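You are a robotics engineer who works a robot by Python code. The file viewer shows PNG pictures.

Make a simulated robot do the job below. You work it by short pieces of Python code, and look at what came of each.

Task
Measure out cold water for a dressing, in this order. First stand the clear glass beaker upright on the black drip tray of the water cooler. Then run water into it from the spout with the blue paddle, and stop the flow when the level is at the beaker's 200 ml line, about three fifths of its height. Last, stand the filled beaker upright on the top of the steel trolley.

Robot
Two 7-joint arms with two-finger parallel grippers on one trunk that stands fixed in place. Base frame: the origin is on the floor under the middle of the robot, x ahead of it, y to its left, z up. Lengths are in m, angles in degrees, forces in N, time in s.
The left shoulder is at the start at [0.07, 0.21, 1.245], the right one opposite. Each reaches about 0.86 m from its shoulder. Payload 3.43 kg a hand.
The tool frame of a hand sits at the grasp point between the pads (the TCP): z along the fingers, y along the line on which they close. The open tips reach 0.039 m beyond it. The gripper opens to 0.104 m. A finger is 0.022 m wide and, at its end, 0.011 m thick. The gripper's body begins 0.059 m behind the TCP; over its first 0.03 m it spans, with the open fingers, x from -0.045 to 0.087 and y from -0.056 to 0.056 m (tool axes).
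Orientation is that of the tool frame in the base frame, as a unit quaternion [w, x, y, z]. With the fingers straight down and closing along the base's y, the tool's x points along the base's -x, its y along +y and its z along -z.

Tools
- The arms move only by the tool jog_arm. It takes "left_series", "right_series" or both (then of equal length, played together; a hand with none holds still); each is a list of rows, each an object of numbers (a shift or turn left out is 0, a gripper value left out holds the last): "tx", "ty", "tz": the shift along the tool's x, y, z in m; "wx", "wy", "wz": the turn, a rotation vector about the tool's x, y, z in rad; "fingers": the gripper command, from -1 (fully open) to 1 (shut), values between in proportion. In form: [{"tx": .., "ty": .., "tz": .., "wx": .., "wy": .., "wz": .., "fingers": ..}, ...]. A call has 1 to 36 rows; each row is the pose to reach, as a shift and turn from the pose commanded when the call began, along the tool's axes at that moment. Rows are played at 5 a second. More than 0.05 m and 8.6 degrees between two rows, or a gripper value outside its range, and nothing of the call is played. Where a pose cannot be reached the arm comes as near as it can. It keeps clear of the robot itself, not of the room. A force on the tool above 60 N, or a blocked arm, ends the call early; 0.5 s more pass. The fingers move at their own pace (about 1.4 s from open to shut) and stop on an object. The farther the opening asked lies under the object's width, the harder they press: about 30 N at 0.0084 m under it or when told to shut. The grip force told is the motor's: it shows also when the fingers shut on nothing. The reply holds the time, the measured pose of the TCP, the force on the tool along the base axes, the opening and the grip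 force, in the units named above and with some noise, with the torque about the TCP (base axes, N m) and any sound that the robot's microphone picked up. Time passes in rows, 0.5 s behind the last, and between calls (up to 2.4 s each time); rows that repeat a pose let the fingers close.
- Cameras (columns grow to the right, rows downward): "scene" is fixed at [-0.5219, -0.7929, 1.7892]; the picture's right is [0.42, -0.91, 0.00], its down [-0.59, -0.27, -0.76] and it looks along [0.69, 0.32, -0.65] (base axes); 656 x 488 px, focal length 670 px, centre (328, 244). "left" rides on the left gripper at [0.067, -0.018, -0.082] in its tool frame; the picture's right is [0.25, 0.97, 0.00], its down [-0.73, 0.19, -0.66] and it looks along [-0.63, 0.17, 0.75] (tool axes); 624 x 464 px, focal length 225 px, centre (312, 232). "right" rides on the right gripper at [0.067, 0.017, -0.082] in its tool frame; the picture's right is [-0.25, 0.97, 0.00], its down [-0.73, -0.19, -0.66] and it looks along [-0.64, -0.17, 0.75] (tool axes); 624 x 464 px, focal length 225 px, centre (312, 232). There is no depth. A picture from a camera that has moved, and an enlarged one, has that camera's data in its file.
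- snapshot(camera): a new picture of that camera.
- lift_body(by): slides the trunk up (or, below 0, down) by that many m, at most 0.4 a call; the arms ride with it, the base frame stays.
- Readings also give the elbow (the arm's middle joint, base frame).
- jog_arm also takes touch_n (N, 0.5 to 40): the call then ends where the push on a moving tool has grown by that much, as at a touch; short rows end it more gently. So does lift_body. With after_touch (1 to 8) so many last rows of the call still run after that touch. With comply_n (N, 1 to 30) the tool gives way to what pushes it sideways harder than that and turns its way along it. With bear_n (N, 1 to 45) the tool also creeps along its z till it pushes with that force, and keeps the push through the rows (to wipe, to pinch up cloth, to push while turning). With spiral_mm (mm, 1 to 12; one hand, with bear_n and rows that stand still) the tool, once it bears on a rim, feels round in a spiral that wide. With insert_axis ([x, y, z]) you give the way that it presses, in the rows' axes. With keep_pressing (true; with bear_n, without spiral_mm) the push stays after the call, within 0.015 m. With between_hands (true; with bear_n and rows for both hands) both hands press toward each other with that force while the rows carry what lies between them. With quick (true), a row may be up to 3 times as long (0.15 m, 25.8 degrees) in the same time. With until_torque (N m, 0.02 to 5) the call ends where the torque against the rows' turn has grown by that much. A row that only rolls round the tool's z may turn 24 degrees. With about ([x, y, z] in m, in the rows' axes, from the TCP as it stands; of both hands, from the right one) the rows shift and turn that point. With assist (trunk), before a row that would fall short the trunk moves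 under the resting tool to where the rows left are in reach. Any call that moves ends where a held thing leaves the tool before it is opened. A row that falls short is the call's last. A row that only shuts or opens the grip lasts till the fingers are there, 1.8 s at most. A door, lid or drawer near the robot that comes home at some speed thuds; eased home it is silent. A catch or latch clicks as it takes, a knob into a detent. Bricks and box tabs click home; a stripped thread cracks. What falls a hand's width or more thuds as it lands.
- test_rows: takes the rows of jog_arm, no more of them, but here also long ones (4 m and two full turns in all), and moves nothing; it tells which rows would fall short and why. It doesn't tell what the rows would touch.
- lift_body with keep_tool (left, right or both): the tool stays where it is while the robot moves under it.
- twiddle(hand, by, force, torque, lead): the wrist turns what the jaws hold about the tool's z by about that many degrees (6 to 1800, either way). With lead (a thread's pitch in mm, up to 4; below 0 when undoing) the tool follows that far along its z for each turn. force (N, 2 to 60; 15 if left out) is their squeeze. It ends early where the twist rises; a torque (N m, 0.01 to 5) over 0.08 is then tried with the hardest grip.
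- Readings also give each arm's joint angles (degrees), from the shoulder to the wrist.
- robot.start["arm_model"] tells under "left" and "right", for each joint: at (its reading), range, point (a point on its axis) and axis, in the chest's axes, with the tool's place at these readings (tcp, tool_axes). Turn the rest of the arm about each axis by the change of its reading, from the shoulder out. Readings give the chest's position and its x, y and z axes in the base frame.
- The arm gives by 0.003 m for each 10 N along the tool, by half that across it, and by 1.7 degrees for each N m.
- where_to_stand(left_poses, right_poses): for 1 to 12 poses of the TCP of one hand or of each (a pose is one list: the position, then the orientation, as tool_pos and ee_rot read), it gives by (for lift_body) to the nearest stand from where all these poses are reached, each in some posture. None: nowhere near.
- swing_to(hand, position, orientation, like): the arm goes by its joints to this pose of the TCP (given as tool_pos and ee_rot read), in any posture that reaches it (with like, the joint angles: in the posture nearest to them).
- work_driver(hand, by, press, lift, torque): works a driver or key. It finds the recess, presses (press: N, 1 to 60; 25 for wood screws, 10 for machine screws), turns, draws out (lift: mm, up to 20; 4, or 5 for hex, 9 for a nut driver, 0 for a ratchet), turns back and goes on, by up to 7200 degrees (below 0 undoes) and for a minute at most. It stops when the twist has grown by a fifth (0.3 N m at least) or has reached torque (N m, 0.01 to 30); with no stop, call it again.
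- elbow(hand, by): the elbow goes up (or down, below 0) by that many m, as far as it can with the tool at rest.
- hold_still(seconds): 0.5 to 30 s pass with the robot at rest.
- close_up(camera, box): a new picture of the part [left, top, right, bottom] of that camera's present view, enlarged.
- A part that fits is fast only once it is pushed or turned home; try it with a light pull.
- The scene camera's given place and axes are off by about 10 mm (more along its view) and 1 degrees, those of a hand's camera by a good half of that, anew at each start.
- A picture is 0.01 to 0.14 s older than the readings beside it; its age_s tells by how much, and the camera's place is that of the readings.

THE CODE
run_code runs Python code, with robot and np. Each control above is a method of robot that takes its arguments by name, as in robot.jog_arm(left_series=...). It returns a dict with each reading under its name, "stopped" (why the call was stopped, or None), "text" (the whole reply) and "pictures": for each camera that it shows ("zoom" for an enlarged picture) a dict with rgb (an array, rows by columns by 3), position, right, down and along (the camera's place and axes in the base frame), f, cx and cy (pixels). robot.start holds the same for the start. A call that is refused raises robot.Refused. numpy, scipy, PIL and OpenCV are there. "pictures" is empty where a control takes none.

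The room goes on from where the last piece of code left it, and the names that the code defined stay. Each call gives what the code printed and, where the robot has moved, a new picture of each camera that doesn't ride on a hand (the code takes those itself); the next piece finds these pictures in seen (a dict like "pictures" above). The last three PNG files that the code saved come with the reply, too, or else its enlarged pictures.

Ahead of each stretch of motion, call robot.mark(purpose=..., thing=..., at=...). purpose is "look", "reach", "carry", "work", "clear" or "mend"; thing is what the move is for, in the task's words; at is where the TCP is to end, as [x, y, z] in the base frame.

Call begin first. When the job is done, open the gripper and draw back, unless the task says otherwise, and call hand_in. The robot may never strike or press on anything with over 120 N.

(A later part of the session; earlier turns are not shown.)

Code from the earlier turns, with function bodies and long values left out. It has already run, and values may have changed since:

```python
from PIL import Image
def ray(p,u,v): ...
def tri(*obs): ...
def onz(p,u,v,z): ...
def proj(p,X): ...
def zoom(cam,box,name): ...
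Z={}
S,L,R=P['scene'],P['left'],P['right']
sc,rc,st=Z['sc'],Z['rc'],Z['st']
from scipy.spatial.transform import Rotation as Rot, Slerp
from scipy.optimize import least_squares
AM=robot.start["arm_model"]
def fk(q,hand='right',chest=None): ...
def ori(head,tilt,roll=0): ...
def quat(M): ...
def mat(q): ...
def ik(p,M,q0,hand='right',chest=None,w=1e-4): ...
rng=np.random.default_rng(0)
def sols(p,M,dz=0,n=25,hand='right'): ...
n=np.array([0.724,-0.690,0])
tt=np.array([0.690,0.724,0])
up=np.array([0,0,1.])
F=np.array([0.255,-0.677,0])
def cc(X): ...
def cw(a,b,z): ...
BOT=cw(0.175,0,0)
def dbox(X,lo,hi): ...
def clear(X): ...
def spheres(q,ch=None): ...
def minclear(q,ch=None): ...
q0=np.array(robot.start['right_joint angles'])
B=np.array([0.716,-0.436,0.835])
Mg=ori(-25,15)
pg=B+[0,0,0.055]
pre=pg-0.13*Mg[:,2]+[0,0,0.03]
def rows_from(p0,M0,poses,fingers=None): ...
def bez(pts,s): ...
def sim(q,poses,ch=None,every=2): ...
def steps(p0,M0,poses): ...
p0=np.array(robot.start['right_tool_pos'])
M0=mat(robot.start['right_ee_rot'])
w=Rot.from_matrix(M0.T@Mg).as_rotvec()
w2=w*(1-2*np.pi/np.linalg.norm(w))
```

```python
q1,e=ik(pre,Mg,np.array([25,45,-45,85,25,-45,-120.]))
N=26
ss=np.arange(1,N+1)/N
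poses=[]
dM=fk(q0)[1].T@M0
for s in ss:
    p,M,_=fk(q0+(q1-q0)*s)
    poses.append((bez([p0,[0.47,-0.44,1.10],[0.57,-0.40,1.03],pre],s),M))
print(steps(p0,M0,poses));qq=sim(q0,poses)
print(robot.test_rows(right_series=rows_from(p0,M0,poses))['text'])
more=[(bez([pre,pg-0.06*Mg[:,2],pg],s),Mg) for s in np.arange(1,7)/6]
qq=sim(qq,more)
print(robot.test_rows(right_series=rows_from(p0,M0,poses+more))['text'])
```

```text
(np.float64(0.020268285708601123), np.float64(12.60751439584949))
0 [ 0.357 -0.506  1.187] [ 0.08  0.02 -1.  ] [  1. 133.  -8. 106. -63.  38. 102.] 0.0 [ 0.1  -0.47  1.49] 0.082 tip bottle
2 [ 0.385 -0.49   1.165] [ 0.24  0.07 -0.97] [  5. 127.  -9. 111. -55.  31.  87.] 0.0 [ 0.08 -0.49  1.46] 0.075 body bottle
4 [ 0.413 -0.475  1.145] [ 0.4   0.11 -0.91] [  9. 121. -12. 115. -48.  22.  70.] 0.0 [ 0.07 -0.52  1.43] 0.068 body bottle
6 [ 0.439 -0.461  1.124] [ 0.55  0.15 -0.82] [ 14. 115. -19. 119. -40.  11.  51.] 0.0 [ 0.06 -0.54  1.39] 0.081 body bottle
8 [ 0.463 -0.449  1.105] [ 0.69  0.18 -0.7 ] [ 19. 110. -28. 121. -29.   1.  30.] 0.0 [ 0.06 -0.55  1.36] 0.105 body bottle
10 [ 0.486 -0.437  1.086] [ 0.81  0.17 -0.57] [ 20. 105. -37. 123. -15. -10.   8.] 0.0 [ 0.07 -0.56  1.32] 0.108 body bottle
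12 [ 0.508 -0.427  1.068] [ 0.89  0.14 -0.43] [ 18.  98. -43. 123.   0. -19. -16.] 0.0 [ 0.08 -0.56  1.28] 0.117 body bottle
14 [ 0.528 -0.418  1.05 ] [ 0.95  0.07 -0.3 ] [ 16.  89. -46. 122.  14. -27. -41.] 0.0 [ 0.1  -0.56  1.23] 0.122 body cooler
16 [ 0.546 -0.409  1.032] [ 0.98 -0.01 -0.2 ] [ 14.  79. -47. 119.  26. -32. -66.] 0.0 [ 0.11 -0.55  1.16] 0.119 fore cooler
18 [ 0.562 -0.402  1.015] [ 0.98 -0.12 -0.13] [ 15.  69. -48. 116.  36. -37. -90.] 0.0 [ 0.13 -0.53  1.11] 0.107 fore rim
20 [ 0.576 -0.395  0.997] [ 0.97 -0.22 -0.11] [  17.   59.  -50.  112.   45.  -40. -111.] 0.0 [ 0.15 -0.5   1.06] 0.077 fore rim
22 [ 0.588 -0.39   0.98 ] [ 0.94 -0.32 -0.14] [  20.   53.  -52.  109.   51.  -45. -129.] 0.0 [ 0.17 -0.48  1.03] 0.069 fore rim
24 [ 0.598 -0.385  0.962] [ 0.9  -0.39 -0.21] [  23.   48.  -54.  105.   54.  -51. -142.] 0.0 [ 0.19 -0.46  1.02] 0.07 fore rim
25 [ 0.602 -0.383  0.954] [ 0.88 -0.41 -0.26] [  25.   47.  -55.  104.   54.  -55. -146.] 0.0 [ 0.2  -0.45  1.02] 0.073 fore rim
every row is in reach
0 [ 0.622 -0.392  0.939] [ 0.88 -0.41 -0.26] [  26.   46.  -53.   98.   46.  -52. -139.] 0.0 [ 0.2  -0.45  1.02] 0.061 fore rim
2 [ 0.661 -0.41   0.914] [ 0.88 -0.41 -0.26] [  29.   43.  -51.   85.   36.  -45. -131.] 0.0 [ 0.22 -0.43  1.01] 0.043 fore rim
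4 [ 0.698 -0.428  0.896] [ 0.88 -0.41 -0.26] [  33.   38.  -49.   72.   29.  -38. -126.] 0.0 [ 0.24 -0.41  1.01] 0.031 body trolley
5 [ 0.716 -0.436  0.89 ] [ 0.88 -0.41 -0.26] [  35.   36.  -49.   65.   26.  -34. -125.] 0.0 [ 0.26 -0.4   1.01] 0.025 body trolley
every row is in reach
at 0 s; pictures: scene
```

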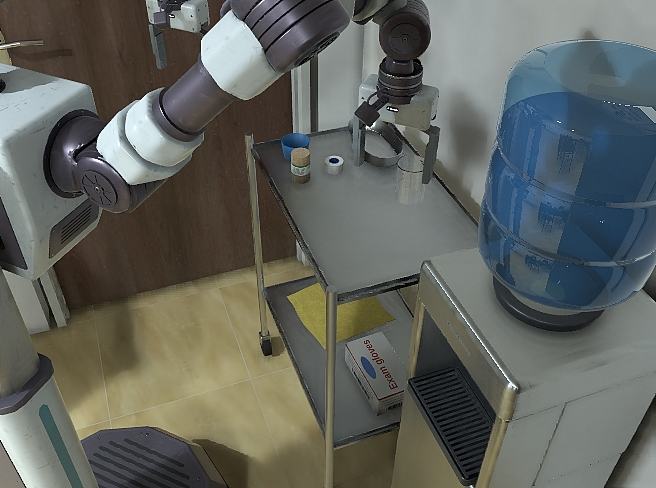

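```python
def resample(fn,dmax=0.03,amax=7.6,ease=True,nmin=2):
    s=np.linspace(0,1,401);ps=[fn(x) for x in s]
    c=np.r_[0,np.cumsum([max(np.linalg.norm(a[0]-b[0])/dmax,np.degrees(Rot.from_matrix(a[1].T@b[1]).magnitude())/amax)+1e-9 for a,b in zip(ps,ps[1:])])]
    N=max(nmin,int(np.ceil(c[-1]+(1.4 if ease else 0))))
    w=np.ones(N)
    if ease and N>=4: w[0]=w[-1]=0.45;w[1]=w[-2]=0.85
    u=np.cumsum(w)/w.sum()
    return [fn(x) for x in np.interp(u*c[-1],c,s)]
cmd=[p0.copy(),M0.copy()];last=robot.start
def show(r):
    for k in ['t','stopped','right_tool_pos','right_ee_rot','right_force','right_wrist_torque','right_grip_width','right_grasp_force','right_joint angles','right_elbow','chest position']: print(k,r.get(k))
    for k in r:
        if 'sound' in k or 'heard' in k: print(k,r[k])
def go(poses,fingers=None,quiet=False,**kw):
    global last
    r=robot.jog_arm(right_series=rows_from(cmd[0],cmd[1],poses,fingers),**kw);last=r
    if r['stopped']: cmd[0]=np.array(r['right_tool_pos']);cmd[1]=mat(r['right_ee_rot'])
    else: cmd[0]=np.array(poses[-1][0],float);cmd[1]=poses[-1][1].copy()
    if not quiet: show(r)
    return r
def snap(cam,name,k=2):
    p=robot.snapshot(camera=cam)['pictures'][cam]
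    Image.fromarray(p["rgb"]).resize((p["rgb"].shape[1]*k,p["rgb"].shape[0]*k),Image.LANCZOS).save(name+".png");return p
poses=resample(lambda s:(bez([p0,[0.47,-0.43,1.11],[0.57,-0.40,1.04],pre],s),fk(q0+(q1-q0)*s)[1]))
print(len(poses),steps(p0,M0,poses),[round(np.degrees(Rot.from_matrix(M0.T@m).magnitude())) for _,m in poses])
t=robot.test_rows(right_series=rows_from(p0,M0,poses))['text'];print(t)
if 'every row' in t:
    robot.mark(purpose="reach",thing="clear glass beaker",at=pre.tolist())
    r=go(poses,-1);print(r['text'],r['pictures'].keys())
    R1=snap('right','r1')
```

```text
30 (np.float64(0.016106255170482274), np.float64(7.564215091782717)) [4, 10, 18, 25, 33, 40, 48, 55, 62, 70, 77, 84, 91, 98, 105, 111, 117, 123, 129, 134, 139, 143, 146, 149, 151, 153, 155, 157, 159, 160]
every row is in reach
t 7.2
stopped None
right_tool_pos [0.6015, -0.3827, 0.9527]
right_ee_rot [0.134, 0.774, -0.172, 0.595]
right_force [-0.2, -0.2, 0.2]
right_wrist_torque [-0.01, -0.01, 0.03]
right_grip_width 0.1039
right_grasp_force 0.0
right_joint angles [25.3, 47.1, -55.8, 105.3, 56.7, -55.5, -148.4]
right_elbow [0.1967, -0.455, 1.016]
chest position [0.0043, -0.0024, 1.2434]
t: 7.2
left_tool_pos: [0.5023, -0.0162, 1.1895]
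left_ee_rot: [-0.001, 0.001, 1.0, 0.0]
left_force: [0.2, -0.1, -0.5]
left_wrist_torque: [0.06, 0.02, -0.01]
left_grip_width: 0.1041
left_grasp_force: 0.1
left_joint angles: [143.4, -6.0, -135.7, 88.1, -38.0, 54.4, -172.1]
left_elbow: [0.2941, 0.1511, 1.5178]
right_tool_pos: [0.6015, -0.3827, 0.9527]
right_ee_rot: [0.134, 0.774, -0.172, 0.595]
right_force: [-0.2, -0.2, 0.2]
right_wrist_torque: [-0.01, -0.01, 0.03]
right_grip_width: 0.1039
right_grasp_force: 0.0
right_joint angles: [25.3, 47.1, -55.8, 105.3, 56.7, -55.5, -148.4]
right_elbow: [0.1967, -0.455, 1.016]
right joints allow a turn about the tool's z of: [310.0, -30.0]
trunk travel left (down, up): [-0.74, 0.2]
chest position: [0.0043, -0.0024, 1.2434]
chest axes: [[1.0, 0.0, -0.0036], [0.0, 1.0, 0.0017], [0.0036, -0.0017, 1.0]] dict_keys([])
at 7 s; pictures: scene, r1.png
```

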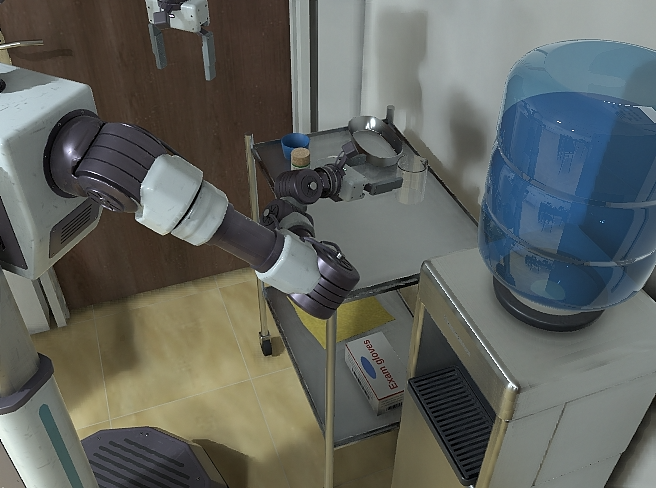

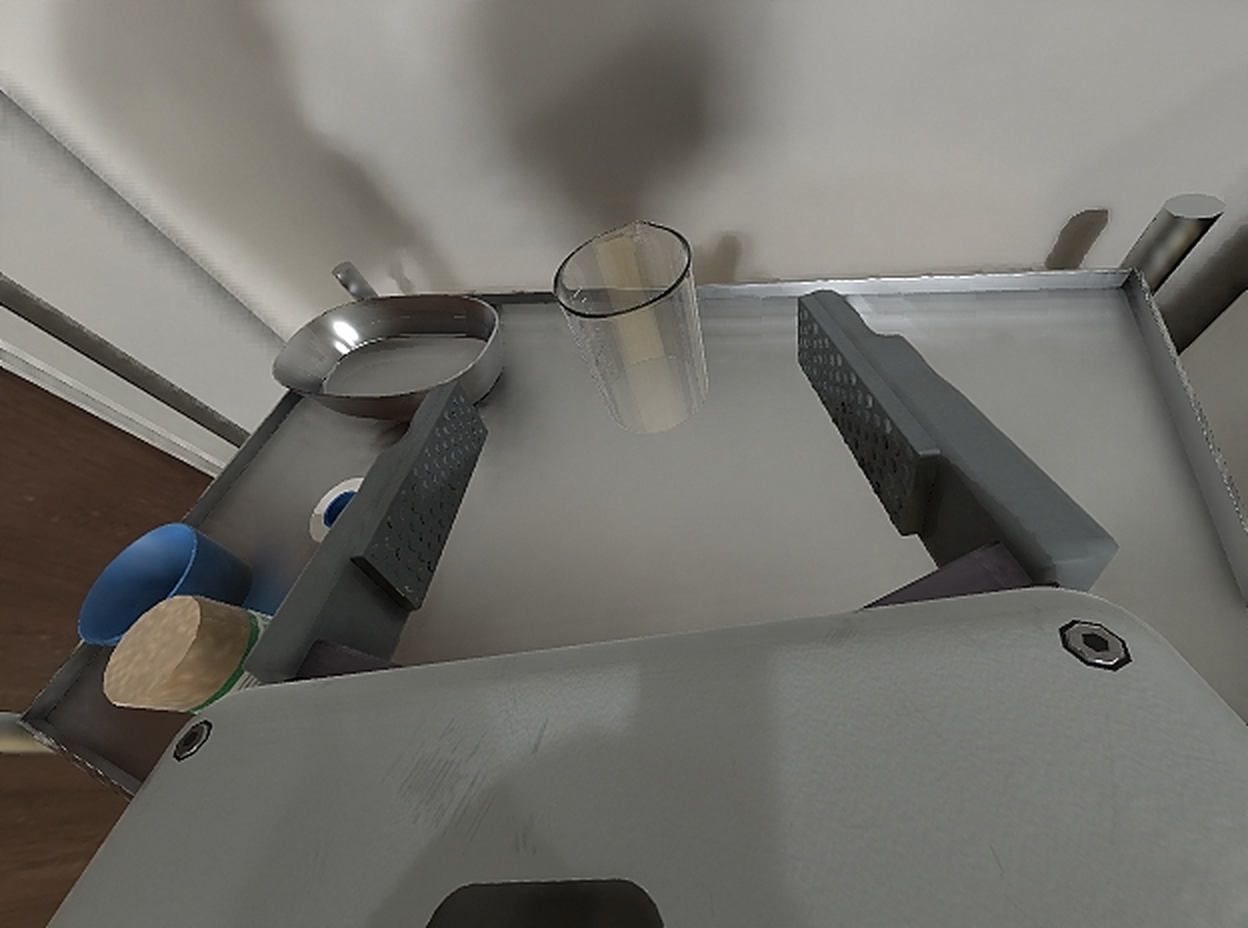

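```python
Z['rb1']=zoom("right",[235,100,400,223],"rb1")
Z['sb1']=zoom("scene",[360,140,470,222],"sb1")
from PIL import ImageDraw
def overlay(p,name,circles,k=2,pts=[]):
    im=Image.fromarray(p['rgb']).resize((p['rgb'].shape[1]*k,p['rgb'].shape[0]*k),Image.LANCZOS);d=ImageDraw.Draw(im)
    for c,r,col in circles:
        for a in np.linspace(0,2*np.pi,48,endpoint=False):
            u,v=proj(p,np.array(c)+[r*np.cos(a),r*np.sin(a),0])*k;d.ellipse([u-1,v-1,u+1,v+1],fill=col)
    for X,col in pts:
        u,v=proj(p,X)*k;d.ellipse([u-3,v-3,u+3,v+3],outline=col)
    im.save(name+'.png')
for k in('rb1','sb1'): overlay(Z[k],k,[(B,0.034,'red'),(B+[0,0,0.093],0.034,'yellow')])
```

```text
rb1 (464, 624, 3) 847.3 291.3 498.0
sb1 (488, 656, 3) 3989.6 -189.8 618.9
at 7 s; pictures: rb1.png, sb1.png
```

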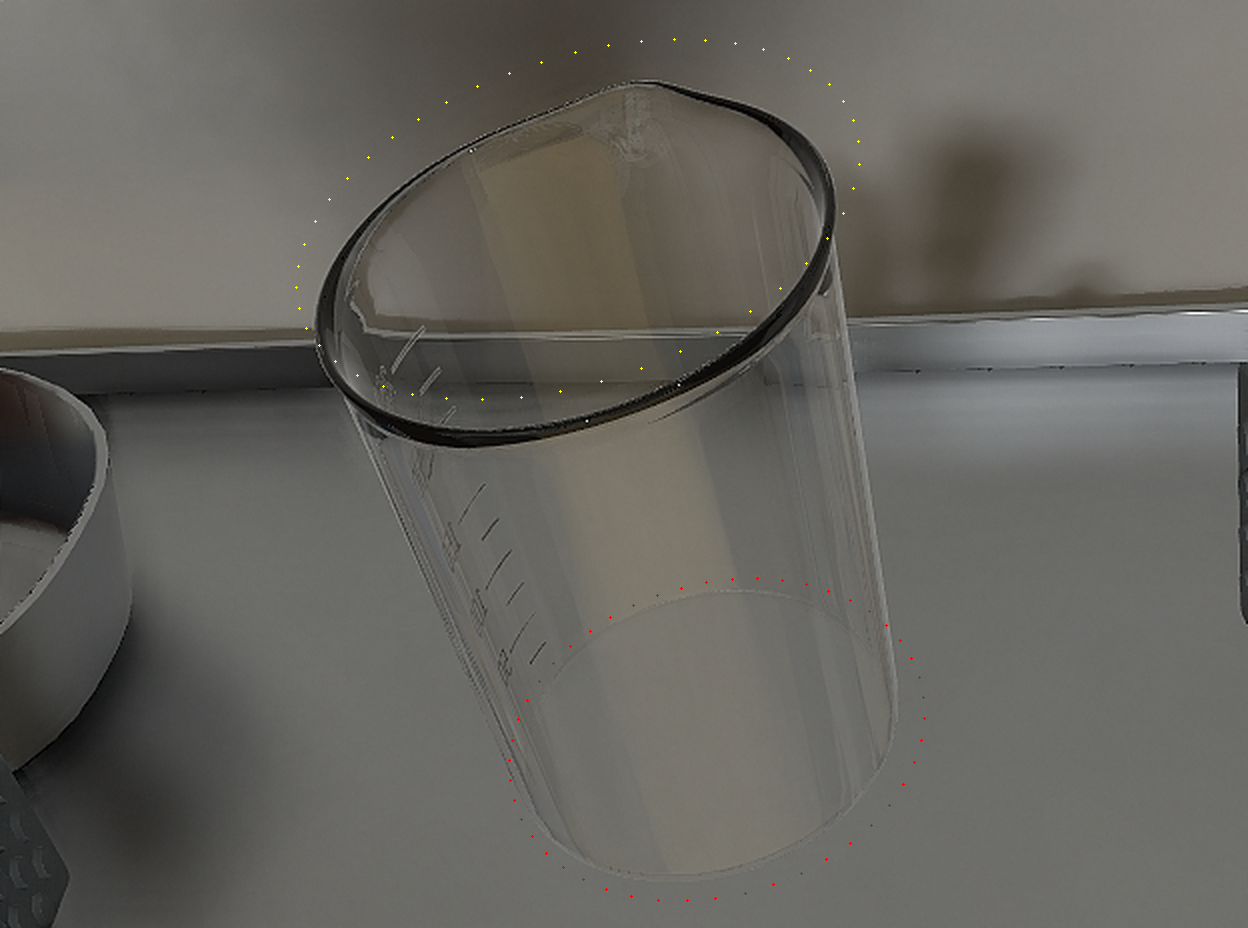

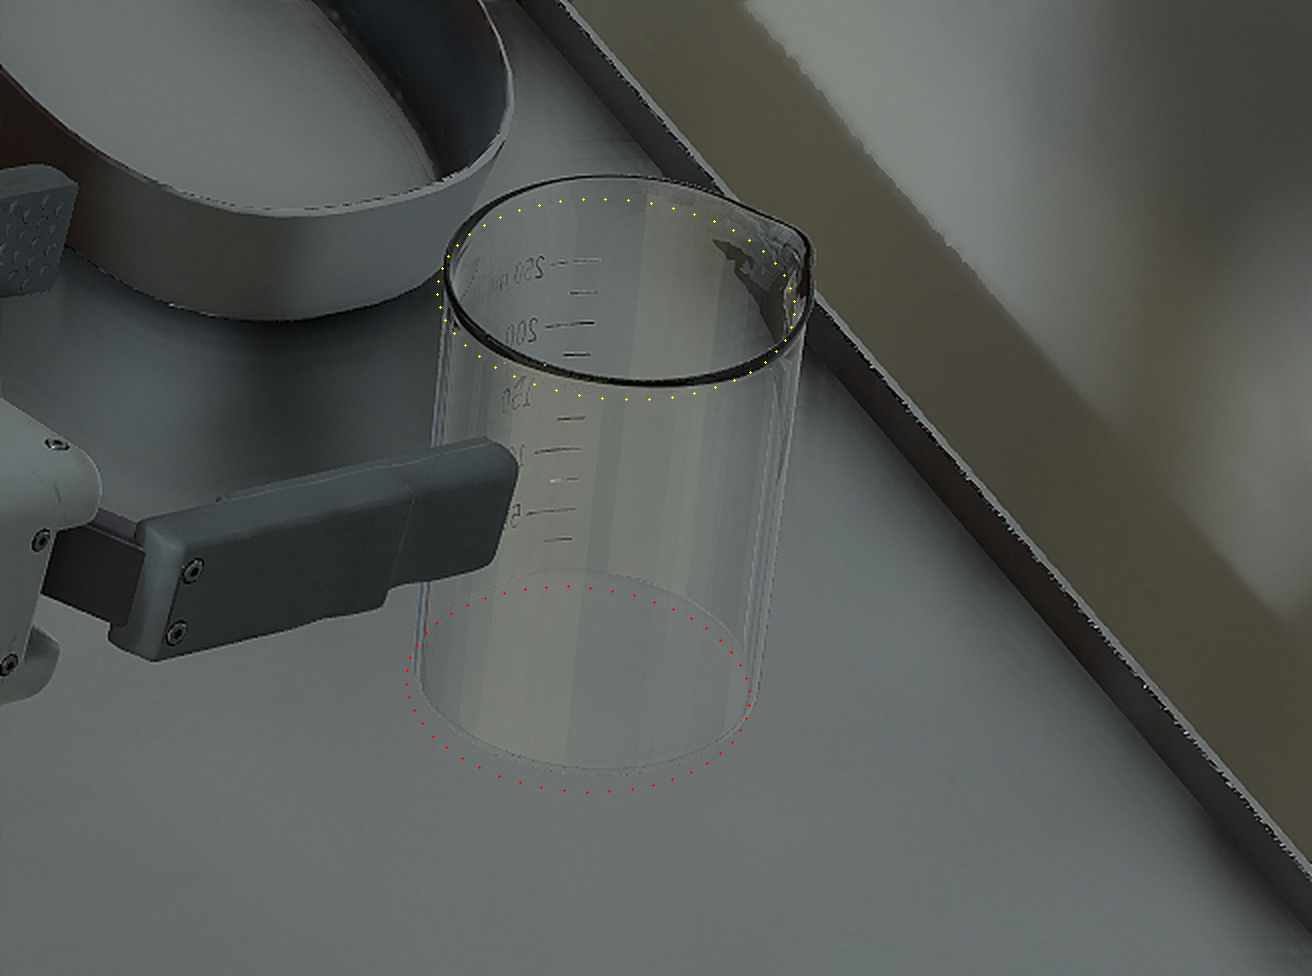

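```python
obs=[(Z['rb1'],1,np.array([(323,330),(345,255),(400,192),(470,147),(770,122),(815,162),(829,215),(800,295),(745,345),(680,385),(587,418),(470,438),(400,426),(345,387)])/2),
     (Z['rb1'],0,np.array([(535,822),(580,860),(680,881),(760,864),(830,825),(880,772),(897,700)])/2),
     (Z['sb1'],1,np.array([(448,268),(470,220),(530,188),(600,177),(680,183),(808,305),(780,350),(720,377),(650,383),(570,375),(500,347),(462,310)])/2),
     (Z['sb1'],0,np.array([(414,675),(440,722),(510,761),(590,774),(670,766),(730,738),(758,695)])/2),
     (Z['rb'],1,np.array([(245,308),(404,290),(335,250),(315,355),(275,268),(385,263),(380,330)])),
     (Z['rb'],0,np.array([(211,165),(235,128),(285,109),(325,117),(345,137)])),
     (Z['lb'],1,np.array([(47,245),(346,370),(120,203),(290,413),(230,252),(310,310),(70,305),(230,405)]))]
def res(x):
    out=[]
    for p,top,uv in obs:
        off=x[6:8] if p is Z['sb1'] else (x[8:10] if p is Z['lb'] else x[10:12])
        for u,v in uv:
            X=onz(p,u+off[0]*p['f'],v+off[1]*p['f'],x[2]+top*x[3]);out.append((np.linalg.norm(X[:2]-x[:2])-x[4+top])/0.0005)
    return np.r_[out,x[6:8]/0.015,x[8:12]/0.012]
s=least_squares(res,np.r_[0.716,-0.436,0.835,0.093,0.033,0.034,np.zeros(6)]);x=s.x;print(x,np.abs(s.fun).max())
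def oncyl(p,u,v,c,r,far=True):
    o,d=ray(p,u,v);e=o[:2]-np.array(c)[:2];a=d[:2]@d[:2];b=e@d[:2];D=b*b-a*(e@e-r*r)
    return o+d*(-b+(1 if far else -1)*np.sqrt(max(D,0)))/a
for nm,(u,v) in (('250',(580,261)),('200',(572,324)),('100',(558,450)),('50',(552,510))):
    p=Z['sb1'];X=oncyl(p,u/2+x[6]*p['f'],v/2+x[7]*p['f'],x[:2],x[4]);print(nm,X[2]-x[2],np.degrees(np.arctan2(X[1]-x[1],X[0]-x[0])))
# fingertips as check of hand camera
Mn=mat(last['right_ee_rot']);pn=np.array(last['right_tool_pos'])
for sy in(-1,1):
    for sx in(-1,1): print(sy,sx,2*proj(R1,pn+Mn@[0.011*sx,0.052*sy,0.039]))
```

```text
[ 0.7369 -0.4394  0.8139  0.0952  0.0343  0.0355  0.0041  0.006   0.0614
  0.0129 -0.0084  0.0035] 5.120346461189045
250 0.07637904244080684 32.16300436558794
200 0.06124563091554314 32.80446658643276
100 0.03037197480717002 33.41431473287508
50 0.01538086469268063 33.475011034314896
-1 -1 [486.9059 434.0097]
-1 1 [455.2423 379.2728]
1 -1 [802.2003 365.5771]
1 1 [802.2484 295.111 ]
at 7 s; pictures: none, as the robot has not moved
```

```python
def grid(ps,name,k=1):
    ims=[Image.fromarray(p['rgb']) for p in ps];W=Image.new('RGB',(656*2,488*((len(ps)+1)//2)))
    for i,im in enumerate(ims): W.paste(im,(656*(i%2),488*(i//2)))
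    W.save(name+'.png')
def cu(cam,box): return robot.close_up(camera=cam,box=box)["pictures"]["zoom"]
G1=[cu('scene',[130,10,240,92]),cu('scene',[230,115,340,197]),cu('scene',[330,90,440,172]),cu('scene',[330,325,440,425])]
grid(G1,'g1')
G2=[cu('right',[190,170,270,230]),cu('right',[370,130,450,190]),cu('left',[160,130,240,190]),cu('left',[355,185,435,245])]
grid(G2,'g2')
L1=snap('left','l1')
```

```text
at 7 s; pictures: g1.png, g2.png, l1.png
```

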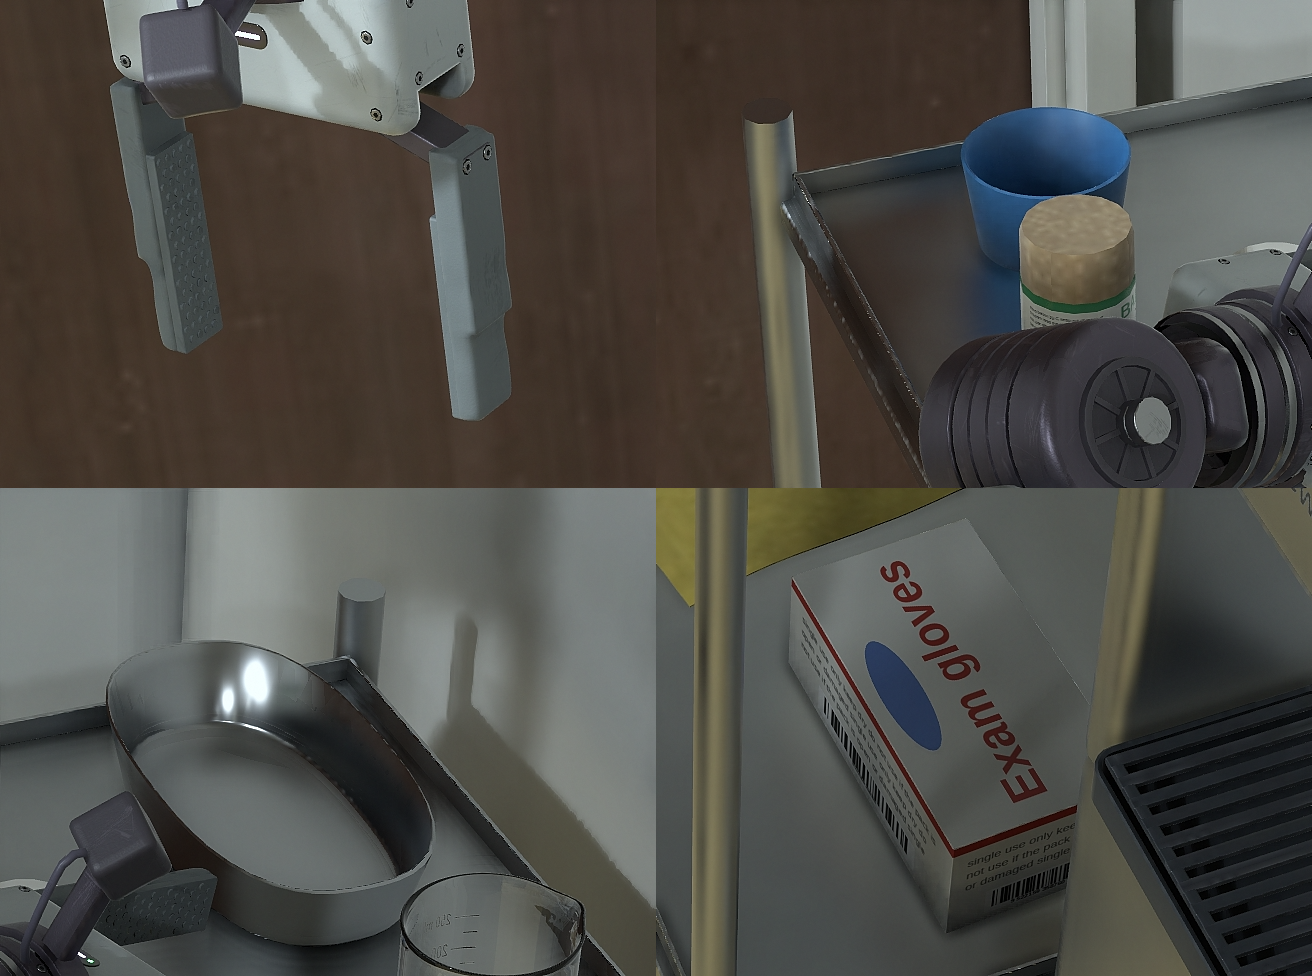

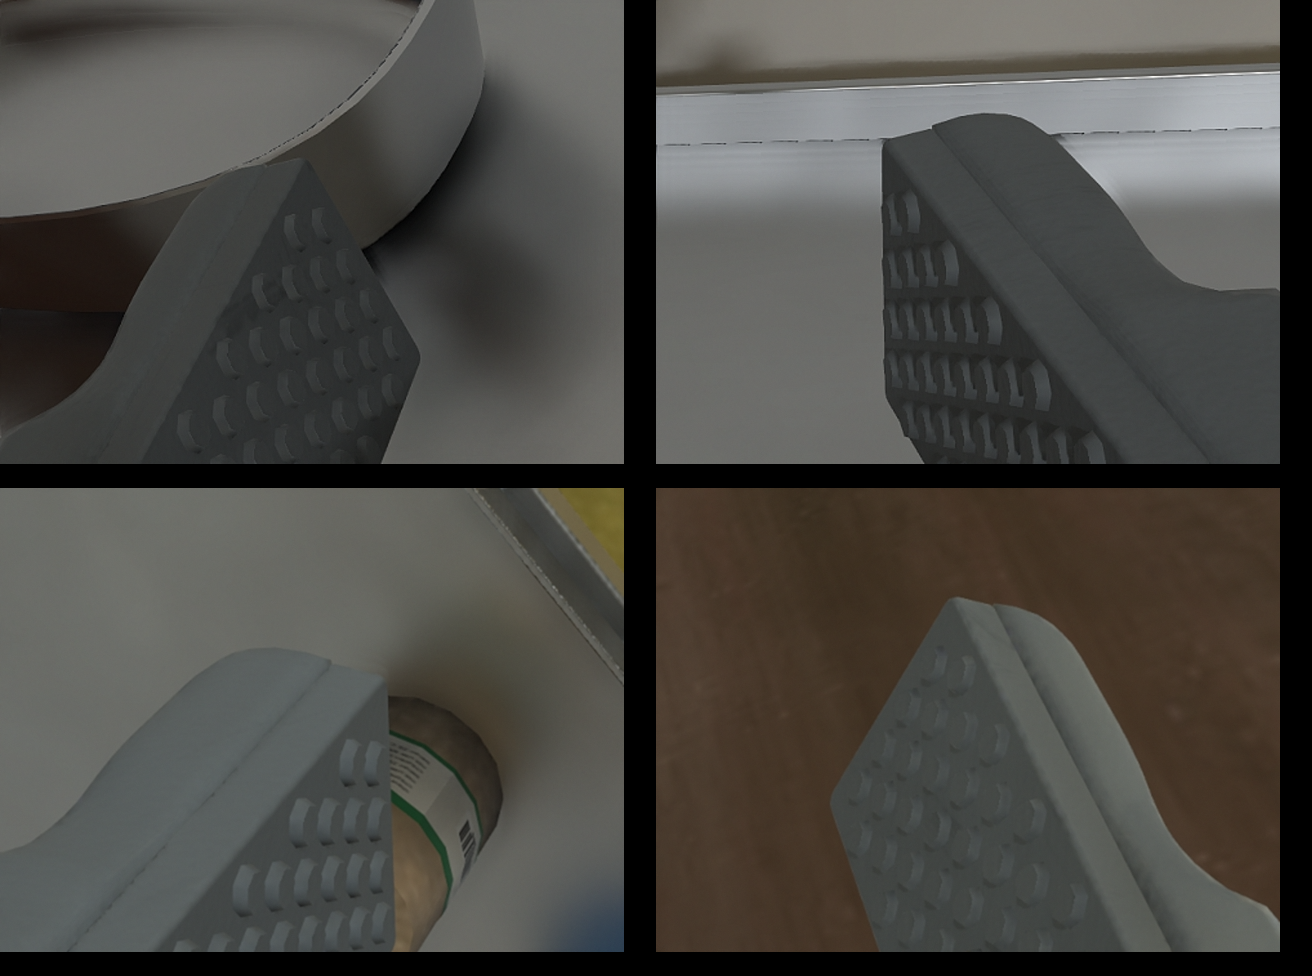

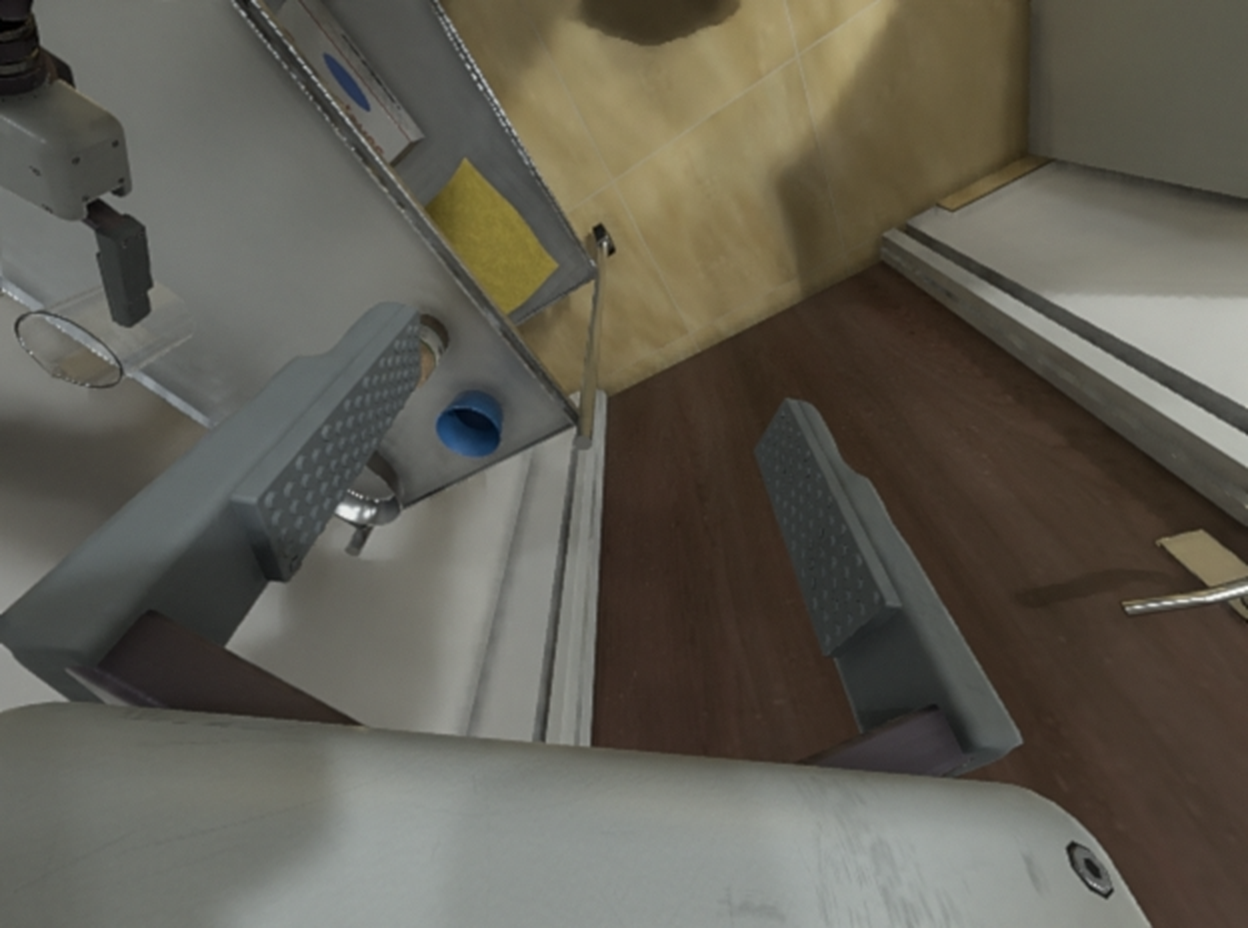

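```python
def corr(p,e):
    A=np.c_[p['right'],p['down'],p['along']];A2=A@Rot.from_rotvec(e[3:]).as_matrix()
    q=dict(p);q['position']=p['position']+A@e[:3];q['right'],q['down'],q['along']=A2.T;return q
pl=np.array(last['left_tool_pos']);Ml=mat(last['left_ee_rot'])
# free points: list of (cam, pic,u,v,sigma in native px)
FP={'NR':[(0,st,257,451,.7),(2,R,374,69,.7)],
'NL':[(0,G1[1],112,110,.5),(2,R,566.5,222,1.2),(1,L,292.5,221.5,.8)],
'FL':[(0,G1[2],361,102,.5),(2,R1,171.5,133.5,.7),(1,L,177,275.5,.8)],
'FR':[(2,R,271,235.5,.7),(2,R1,597,103.5,1)],
'cup':[(0,G1[1],390,153,.7),(1,L,234.5,216,1),(2,R1,69.5,290,2.5)],
'roll':[(0,G1[1],419,225,.7),(2,R1,77,325,2)],
'box':[(0,G1[3],137,90,.7),(1,L,212.5,68.5,1)],
'cl1':[(0,S,287,296.5,1),(1,L,279.5,132.5,1)],
'fl':[(0,S,250,379,1),(1,L,306.5,90,1),(2,R,429,96,1)],
'fl2':[(0,S,110,419,1),(1,L,400,27.5,1)],
'tr1':[(0,sc,188,277,1.5),(2,rc,539,227,1.5)],
'tr2':[(0,sc,300,476,2),(2,rc,224,30,1.5)]}
KP=[(2,G2[0],305,156,pn+Mn@[.011,-.052,.039],1.2),(2,G2[0],421,356,pn+Mn@[-.011,-.052,.039],1.2),(2,G2[1],227,139,pn+Mn@[.011,.052,.039],1.2),(2,G2[1],229,396,pn+Mn@[-.011,.052,.039],1.2),
(1,G2[2],387,187,pl+Ml@[.011,-.052,.039],1.2),(1,G2[3],298,107,pl+Ml@[.011,.052,.039],1.2),(1,G2[3],173,315,pl+Ml@[-.011,.052,.039],1.2),
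(0,G1[0],187,354,pl+Ml@[.011,.052,.039],.8),(0,G1[0],223,329,pl+Ml@[-.011,.052,.039],.8),(0,G1[0],452,415,pl+Ml@[.011,-.052,.039],.8),
(0,Z['sb1'],243,218,pn+Mn@[.011,.052,.039],.8),(0,Z['sb'],367,317,p0+M0@[.011,-.052,.039],.8)]
camof=lambda p: 0 if abs(p['position'][0]+0.5219)<1e-3 else (1 if p['position'][1]>-0.1 else 2)
f0=[670.4,224.6,224.6]
names=list(FP)
def res(x):
    E=x[:18].reshape(3,6);b=x[18:24];X=dict(zip(names,x[24:].reshape(-1,3)));o=[]
    for k in names:
        for c,p,u,v,sg in FP[k]: o+=list((proj(corr(p,E[c]),X[k])-[u,v])*f0[c]/p['f']/sg)
    for c,p,u,v,Y,sg in KP: o+=list((proj(corr(p,E[c]),Y)-[u,v])*f0[c]/p['f']/sg)
    for p,top,uv in obs:
        pc=corr(p,E[camof(p)])
        for u,v in uv: o.append((np.linalg.norm(onz(pc,u,v,b[2]+top*b[3])[:2]-b[:2])-b[4+top])/(0.001 if p is Z['rb1'] else 0.002))
    o+=[X['fl'][2]/.001,X['fl2'][2]/.001]+[(X[k][2]-X['NR'][2])/.001 for k in('NL','FL','FR')]
    return np.r_[o,E[0]/[.007,.007,.015,.012,.012,.012],E[1]/[.004,.004,.006,.007,.007,.007],E[2]/[.004,.004,.006,.007,.007,.007]]
x0=np.r_[np.zeros(18),0.716,-0.436,0.835,0.093,0.033,0.034,np.ravel([tri(*[o[1:4] for o in FP[k]])[0] for k in names])]
s=least_squares(res,x0,loss='soft_l1',x_scale=0.01);x=s.x
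E=x[:18].reshape(3,6);print(E,x[18:24]);print(dict(zip(names,x[24:].reshape(-1,3))));print(s.fun.round(1))
```

```text
[[-0.0074 -0.0002  0.0225 -0.0047  0.0095 -0.0048]
 [ 0.006  -0.0059  0.0066 -0.0057  0.0034 -0.007 ]
 [ 0.0013  0.0006 -0.003  -0.0018 -0.0087 -0.0001]] [ 0.7305 -0.4385  0.8207  0.093   0.0338  0.0346]
{'NR': array([ 0.3357, -0.4141,  0.8581]), 'NL': array([0.7602, 0.0092, 0.8579]), 'FL': array([ 1.0435, -0.2736,  0.8582]), 'FR': array([ 0.6187, -0.6967,  0.8583]), 'cup': array([ 0.7724, -0.1186,  0.8643]), 'roll': array([ 0.6877, -0.1744,  0.8932]), 'box': array([ 0.6069, -0.3404,  0.3726]), 'cl1': array([ 0.7623, -0.0812,  0.3009]), 'fl': array([ 0.6366, -0.0013, -0.    ]), 'fl2': array([ 0.3207,  0.3172, -0.    ]), 'tr1': array([ 0.3293, -0.5883,  0.6748]), 'tr2': array([ 0.1661, -0.7563,  0.6699])}
[-0.1 -0.3 -0.2 -0.1 -0.1  0.3  0.8  0.9 -0.6  0.1  0.5 -0.1 -0.2  0.5
 -0.1 -0.  -0.3  0.8  0.   0.6 -0.  -0.  -0.  -0.1  0.  -0.1  0.   0.5
 -0.3 -0.3 -0.8  0.4 -6.9  1.2  0.1 -0.   0.1 -0.   0.6 -0.3  0.7 -0.
 -0.2 -0.6  0.1 -0.3  0.1 -0.2 -0.8  0.1 -0.6  0.5  0.2 -0.1  0.1 -0.1
  0.4 -0.8  0.8 -0.  -0.1 -0.2  0.1  0.9  0.2 -0.3  0.2 -0.2 -0.1  0.3
 -0.2  0.1  0.2 -0.2 -0.7  0.5 -0.  -0.1  0.1 -0.2 -0.7 -0.4  0.3  0.3
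 -0.4 -0.4 -0.1  0.7  0.2  0.  -0.5  0.5  0.4 -0.4  0.2  0.  -0.1 -0.3
 -0.3  0.3  0.  -0.   0.2  0.3  0.3  0.6 -0.2  0.2  0.2 -0.2  0.1  0.2
 -0.1  0.3  0.6  0.5  0.1  0.1  0.3  0.3 -0.6  0.1  0.2  0.2 -0.2 -0.1
 -0.4 -0.3 -0.5 -0.1 -0.4 -0.4 -0.1  0.4  0.5 -0.5 -0.9  0.1  0.7 -0.1
 -0.  -0.  -0.2  0.1  0.2 -1.1 -0.   1.5 -0.4  0.8 -0.4  1.5 -1.5  1.1
 -0.8  0.5 -1.   0.3  0.2 -0.5 -0.3 -1.2 -0. ]
at 7 s; pictures: none, as the robot has not moved
```

```python
B=np.array([0.7305,-0.4385,0.8207]);HB=0.093;RB=0.0338
pg=B+[0,0,0.05]-0.01*Mg[:,2]
poses=resample(lambda s:(bez([pre,pg-0.08*Mg[:,2],pg],s),Mg),dmax=0.022)
sim(np.array(last['right_joint angles']),poses)
robot.mark(purpose="reach",thing="clear glass beaker",at=pg.tolist())
fg=lambda w:1-2*w/0.104
n_=len(poses)
r=go(poses+[poses[-1]]*3,[-1]*n_+[fg(0.062)]*3)
R2=snap('right','r2')
```

```text
0 [ 0.608 -0.385  0.947] [ 0.88 -0.41 -0.26] [  25.   47.  -55.  102.   52.  -54. -143.] 0.0 [ 0.2  -0.45  1.02] 0.069 fore rim
2 [ 0.634 -0.395  0.921] [ 0.88 -0.41 -0.26] [  26.   44.  -53.   93.   43.  -49. -136.] 0.0 [ 0.21 -0.44  1.01] 0.047 fore rim
4 [ 0.665 -0.409  0.899] [ 0.88 -0.41 -0.26] [  29.   41.  -52.   82.   36.  -43. -130.] 0.0 [ 0.22 -0.43  1.01] 0.031 fore rim
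6 [ 0.699 -0.424  0.881] [ 0.88 -0.41 -0.26] [  33.   37.  -51.   69.   30.  -36. -126.] 0.0 [ 0.25 -0.41  1.01] 0.016 body trolley
8 [ 0.722 -0.434  0.873] [ 0.88 -0.41 -0.26] [  36.   34.  -51.   60.   26.  -31. -123.] 0.0 [ 0.27 -0.39  1.01] 0.008 body trolley
t 11.4
stopped None
right_tool_pos [0.7208, -0.4322, 0.8727]
right_ee_rot [0.132, 0.775, -0.172, 0.593]
right_force [-0.1, -0.8, 0.0]
right_wrist_torque [-0.01, 0.0, 0.0]
right_grip_width 0.0689
right_grasp_force 17.6
right_joint angles [35.7, 35.2, -51.1, 62.5, 27.3, -32.7, -123.7]
right_elbow [0.2639, -0.3949, 1.0099]
chest position [0.0063, -0.0023, 1.2437]
at 11 s; pictures: scene, r2.png
```

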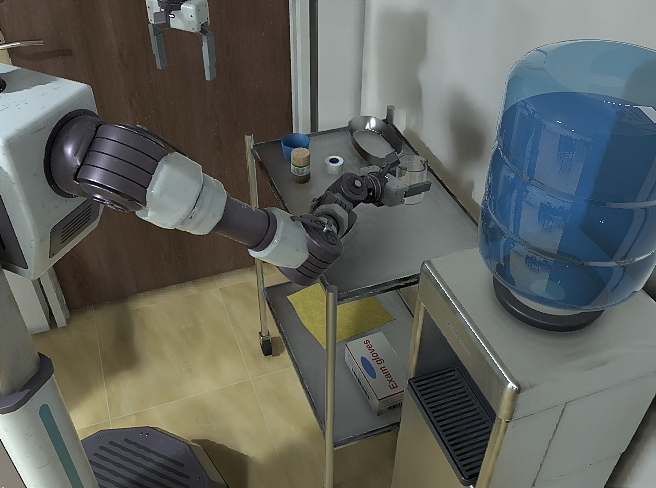

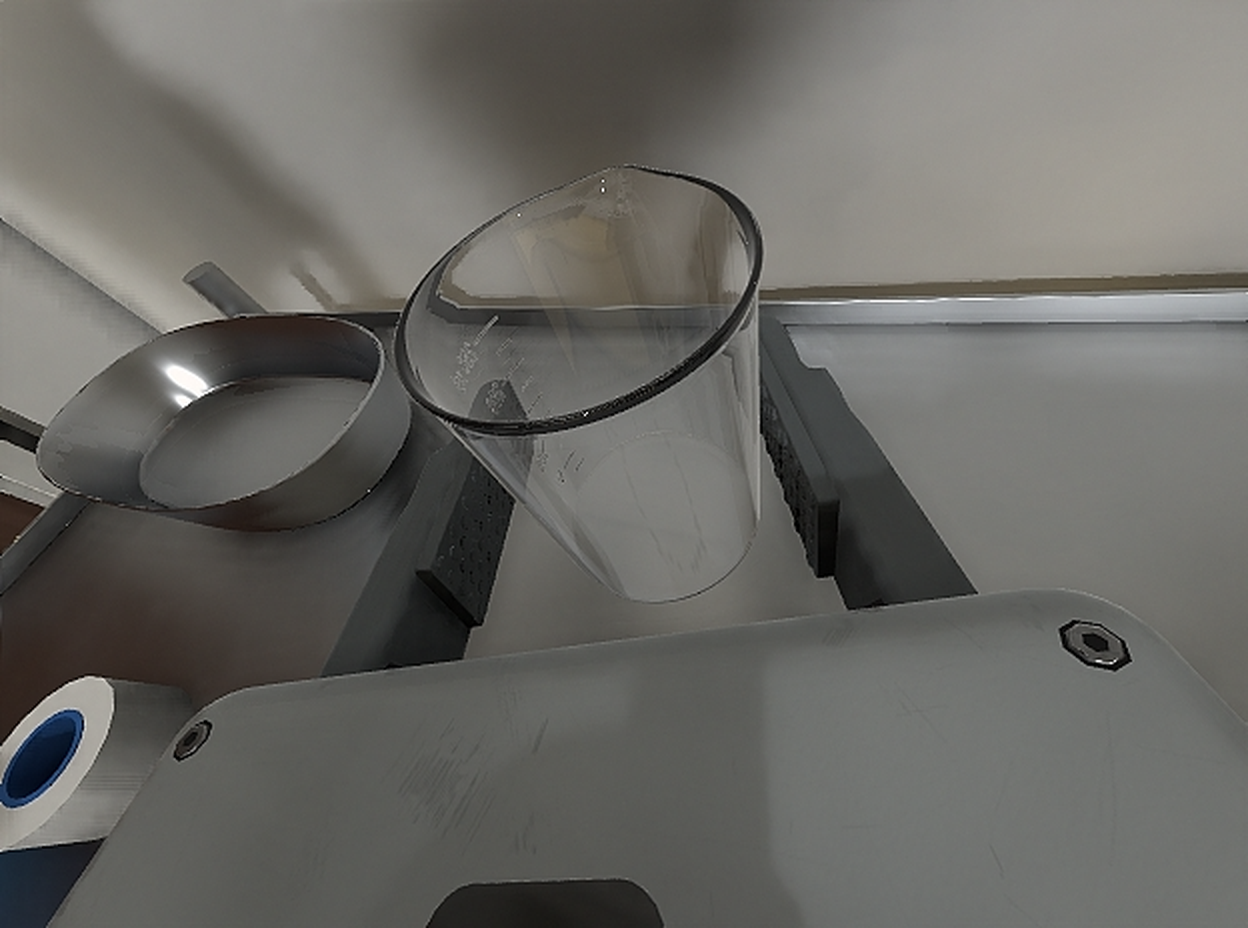

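```python
C=lambda p: corr(p,E[camof(p)])
pG=np.array(last['right_tool_pos']);MG=mat(last['right_ee_rot'])
rim2=np.array([(400,345),(420,290),(470,237),(520,208),(700,179),(740,205),(758,255),(740,315),(690,368),(620,403),(550,424),(490,428),(430,405)])/2
bot2=np.array([(610,590),(650,603),(700,591),(740,560),(758,520)])/2
def fitb(p,rim,bot,x0,h=None):
    pc=C(p)
    f=lambda x:[np.linalg.norm(onz(pc,u,v,x[2]+(h or x[3]))[:2]-x[:2])-0.0356 for u,v in rim]+[np.linalg.norm(onz(pc,u,v,x[2])[:2]-x[:2])-0.035 for u,v in bot]
    s=least_squares(f,np.r_[x0,0.095],x_scale=.01);return s.x,np.abs(s.fun).max()
xb,e=fitb(R2,rim2,bot2,B);print(xb,e,'foot in tool',MG.T@(xb[:3]-pG))
print('cooler top corner',tri((C(sc),222,44),(C(rc),505,392)),onz(C(sc),396,288,0.975))
print('tray',cc([0.3293,-0.5883,0.6748]),cc([0.1661,-0.7563,0.6699]))
look=cw(-0.15,0.02,0.85);print(look)
ctrl=[pg,pg+[-0.02,0.01,0.13],[0.45,-0.40,0.97],[0.25,-0.43,0.99],[0.17,-0.53,0.95],look]
fn=lambda s:(bez(ctrl,s),ori(np.interp(s,[0,.1,.6,1],[-25,-25,-44,-44]),15))
poses=resample(fn,dmax=0.035);print(len(poses))
qq=sim(np.array(last['right_joint angles']),poses,every=1)
print(robot.test_rows(right_series=rows_from(*cmd,poses))['text'])
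```

```text
[ 0.7326 -0.4398  0.8168  0.0948] 0.0006398039518221432 foot in tool [-0.0503  0.0019  0.028 ]
cooler top corner (array([ 0.3618, -0.5817,  0.9703]), [0.0025531655057232164, 0.002553165505722834]) [ 0.1568 -0.7861  0.975 ]
tray [-0.0074  0.1155  0.6748] [-0.0096 -0.1188  0.6699]
[ 0.1602 -0.559   0.85  ]
21
0 [ 0.718 -0.433  0.888] [ 0.88 -0.41 -0.26] [  36.   36.  -51.   64.   26.  -34. -124.] 0.0 [ 0.26 -0.4   1.01] 0.023 body trolley
1 [ 0.703 -0.43   0.914] [ 0.88 -0.41 -0.26] [  34.   40.  -50.   74.   27.  -40. -125.] 0.0 [ 0.25 -0.42  1.02] 0.048 body trolley
2 [ 0.675 -0.427  0.935] [ 0.87 -0.43 -0.26] [  32.   44.  -50.   84.   31.  -47. -128.] 0.0 [ 0.23 -0.44  1.02] 0.067 fore rim
3 [ 0.643 -0.424  0.949] [ 0.85 -0.45 -0.26] [  29.   47.  -51.   93.   39.  -53. -133.] 0.0 [ 0.21 -0.45  1.03] 0.071 fore rim
4 [ 0.61  -0.423  0.958] [ 0.84 -0.48 -0.26] [  27.   49.  -53.  100.   50.  -57. -140.] 0.0 [ 0.2  -0.46  1.03] 0.071 fore rim
5 [ 0.575 -0.422  0.964] [ 0.82 -0.5  -0.26] [  24.   50.  -55.  107.   64.  -59. -152.] 0.0001 [ 0.19 -0.47  1.03] 0.073 fore rim
6 [ 0.541 -0.423  0.969] [ 0.81 -0.53 -0.26] [  20.   49.  -54.  113.   78.  -58. -165.] 0.0001 [ 0.17 -0.46  1.02] 0.083 fore rim
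7 [ 0.506 -0.424  0.971] [ 0.79 -0.55 -0.26] [  14.   49.  -50.  119.   84.  -55. -172.] 0.0071 [ 0.15 -0.46  1.01] 0.089 body rim
8 [ 0.471 -0.427  0.973] [ 0.78 -0.57 -0.26] [   5.   50.  -45.  124.   84.  -52. -172.] 0.0189 [ 0.11 -0.47  1.01] 0.081 body rim
9 [ 0.436 -0.431  0.973] [ 0.76 -0.59 -0.26] [  -4.   51.  -39.  128.   84.  -48. -172.] 0.0274 [ 0.08 -0.47  1.01] 0.068 tip cooler
10 [ 0.402 -0.436  0.972] [ 0.75 -0.61 -0.26] [ -14.   51.  -33.  132.   84.  -44. -172.] 0.0323 [ 0.04 -0.47  1.01] 0.037 tip cooler
11 [ 0.367 -0.443  0.971] [ 0.73 -0.63 -0.26] [  -0.  -23.   63.  140.  -32.  -46. -172.] 0.0142 [ 0.08 -0.1   0.91] 0.04 tip cooler
12 [ 0.334 -0.451  0.967] [ 0.71 -0.65 -0.26] [  -8.  -23.   60.  142.  -25.  -43. -172.] 0.0055 [ 0.04 -0.1   0.91] 0.056 tip cooler
13 [ 0.3   -0.461  0.963] [ 0.69 -0.67 -0.26] [ -13.  -23.   61.  142.  -25.  -39. -169.] 0.0 [ 0.01 -0.1   0.91] 0.075 tip cooler
14 [ 0.268 -0.473  0.956] [ 0.69 -0.67 -0.26] [ -20.  -20.   63.  142.  -26.  -35. -160.] 0.0 [-0.03 -0.11  0.92] 0.071 tip rim
15 [ 0.238 -0.488  0.946] [ 0.69 -0.67 -0.26] [ -26.  -18.   65.  140.  -28.  -29. -155.] 0.0 [-0.07 -0.12  0.93] 0.075 tip rim
16 [ 0.211 -0.505  0.933] [ 0.69 -0.67 -0.26] [ -30.  -17.   67.  136.  -28.  -23. -152.] 0.0 [-0.09 -0.13  0.94] 0.088 tip rim
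17 [ 0.187 -0.523  0.915] [ 0.69 -0.67 -0.26] [ -32.  -16.   69.  130.  -29.  -17. -151.] 0.0 [-0.11 -0.14  0.94] 0.106 tip rim
18 [ 0.171 -0.541  0.89 ] [ 0.69 -0.67 -0.26] [ -33.  -14.   70.  124.  -29.  -11. -152.] 0.0 [-0.11 -0.15  0.94] 0.113 tip cooler
19 [ 0.162 -0.554  0.865] [ 0.69 -0.67 -0.26] [ -32.  -13.   70.  117.  -28.   -7. -154.] 0.0 [-0.11 -0.16  0.94] 0.111 tip cooler
20 [ 0.16  -0.559  0.85 ] [ 0.69 -0.67 -0.26] [ -32.  -12.   70.  114.  -28.   -5. -156.] 0.0 [-0.11 -0.16  0.94] 0.109 tip cooler
right hand would fall short: row 8, 9, 10, 11, 12, 13, 14, 15, 16, 17 (row 8: joint 5, 7 at its end (1 is at the shoulder); short by 0.018 m and 1.0 degrees; another posture of the arm reaches the last pose; with assist the robot looks for a place from which the rows are in reach)
at 11 s; pictures: scene
```

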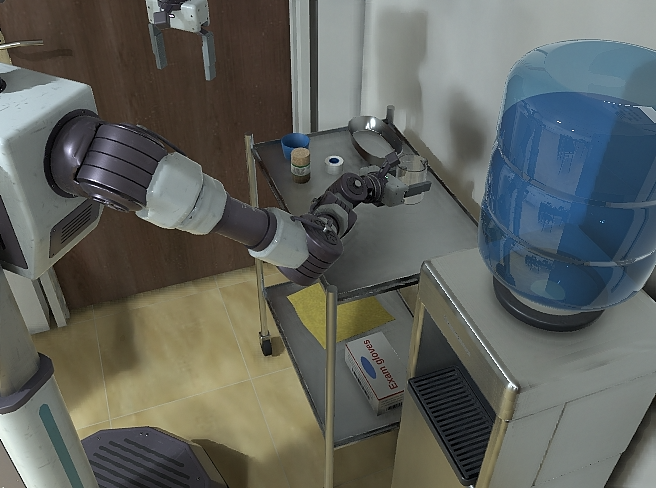

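```python
FOOT=MG.T@(xb[:3]-pG)
def evalp(q,poses,ch=None):
    rg=np.array(AM['right']['range']);mg=999;cl=(9,);em=0;dq=0
    for p,M in poses:
        q2,e=ik(p,M,q,chest=ch,w=3e-3);dq=max(dq,np.abs(q2-q).max());q=q2
        mg=min(mg,np.min(np.minimum(q-rg[:,0],rg[:,1]-q)));em=max(em,e)
        if p[0]<0.62: cl=min(cl,minclear(q,ch))
    return round(mg),cl,round(em,4),round(dq),q.round()
qn=np.array(last['right_joint angles'])
ctrl=[pg,pg+[-0.02,0.01,0.10],[0.45,-0.41,0.94],[0.22,-0.42,0.97],[0.17,-0.53,0.94],look]
from scipy.interpolate import PchipInterpolator as PC
for hm in(-25,-15,-5):
  for s2 in (0.5,0.65):
    H=PC([0,0.08,.35,s2,1],[-25,-25,hm,hm,-44])
    poses=resample(lambda s:(bez(ctrl,s),ori(float(H(s)),15)),dmax=0.035)
    print(hm,s2,evalp(qn,poses),robot.test_rows(right_series=rows_from(*cmd,poses))['text'][:150])
```

```text
-25 0.5 (0, (np.float64(0.041), 'tip', 'cooler'), np.float64(0.0075), 12, array([ -59.,   50.,  -23.,  110.,   81.,  -17., -126.])) every row is in reach
-25 0.65 (0, (np.float64(0.041), 'tip', 'cooler'), np.float64(0.0115), 12, array([ -59.,   51.,  -23.,  110.,   82.,  -17., -126.])) every row is in reach
-15 0.5 (0, (np.float64(0.04), 'tip', 'cooler'), np.float64(0.0148), 18, array([ -59.,   51.,  -24.,  110.,   82.,  -17., -126.])) every row is in reach
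-15 0.65 (0, (np.float64(0.041), 'tip', 'cooler'), np.float64(0.0208), 19, array([ -59.,   51.,  -24.,  109.,   82.,  -17., -126.])) every row is in reach
-5 0.5 (0, (np.float64(0.04), 'tip', 'cooler'), np.float64(0.0223), 40, array([ -59.,   51.,  -24.,  109.,   82.,  -17., -126.])) every row is in reach
-5 0.65 (0, (np.float64(0.04), 'tip', 'cooler'), np.float64(0.0265), 40, array([ -58.,   52.,  -25.,  109.,   83.,  -17., -126.])) every row is in reach
at 11 s; pictures: scene
```

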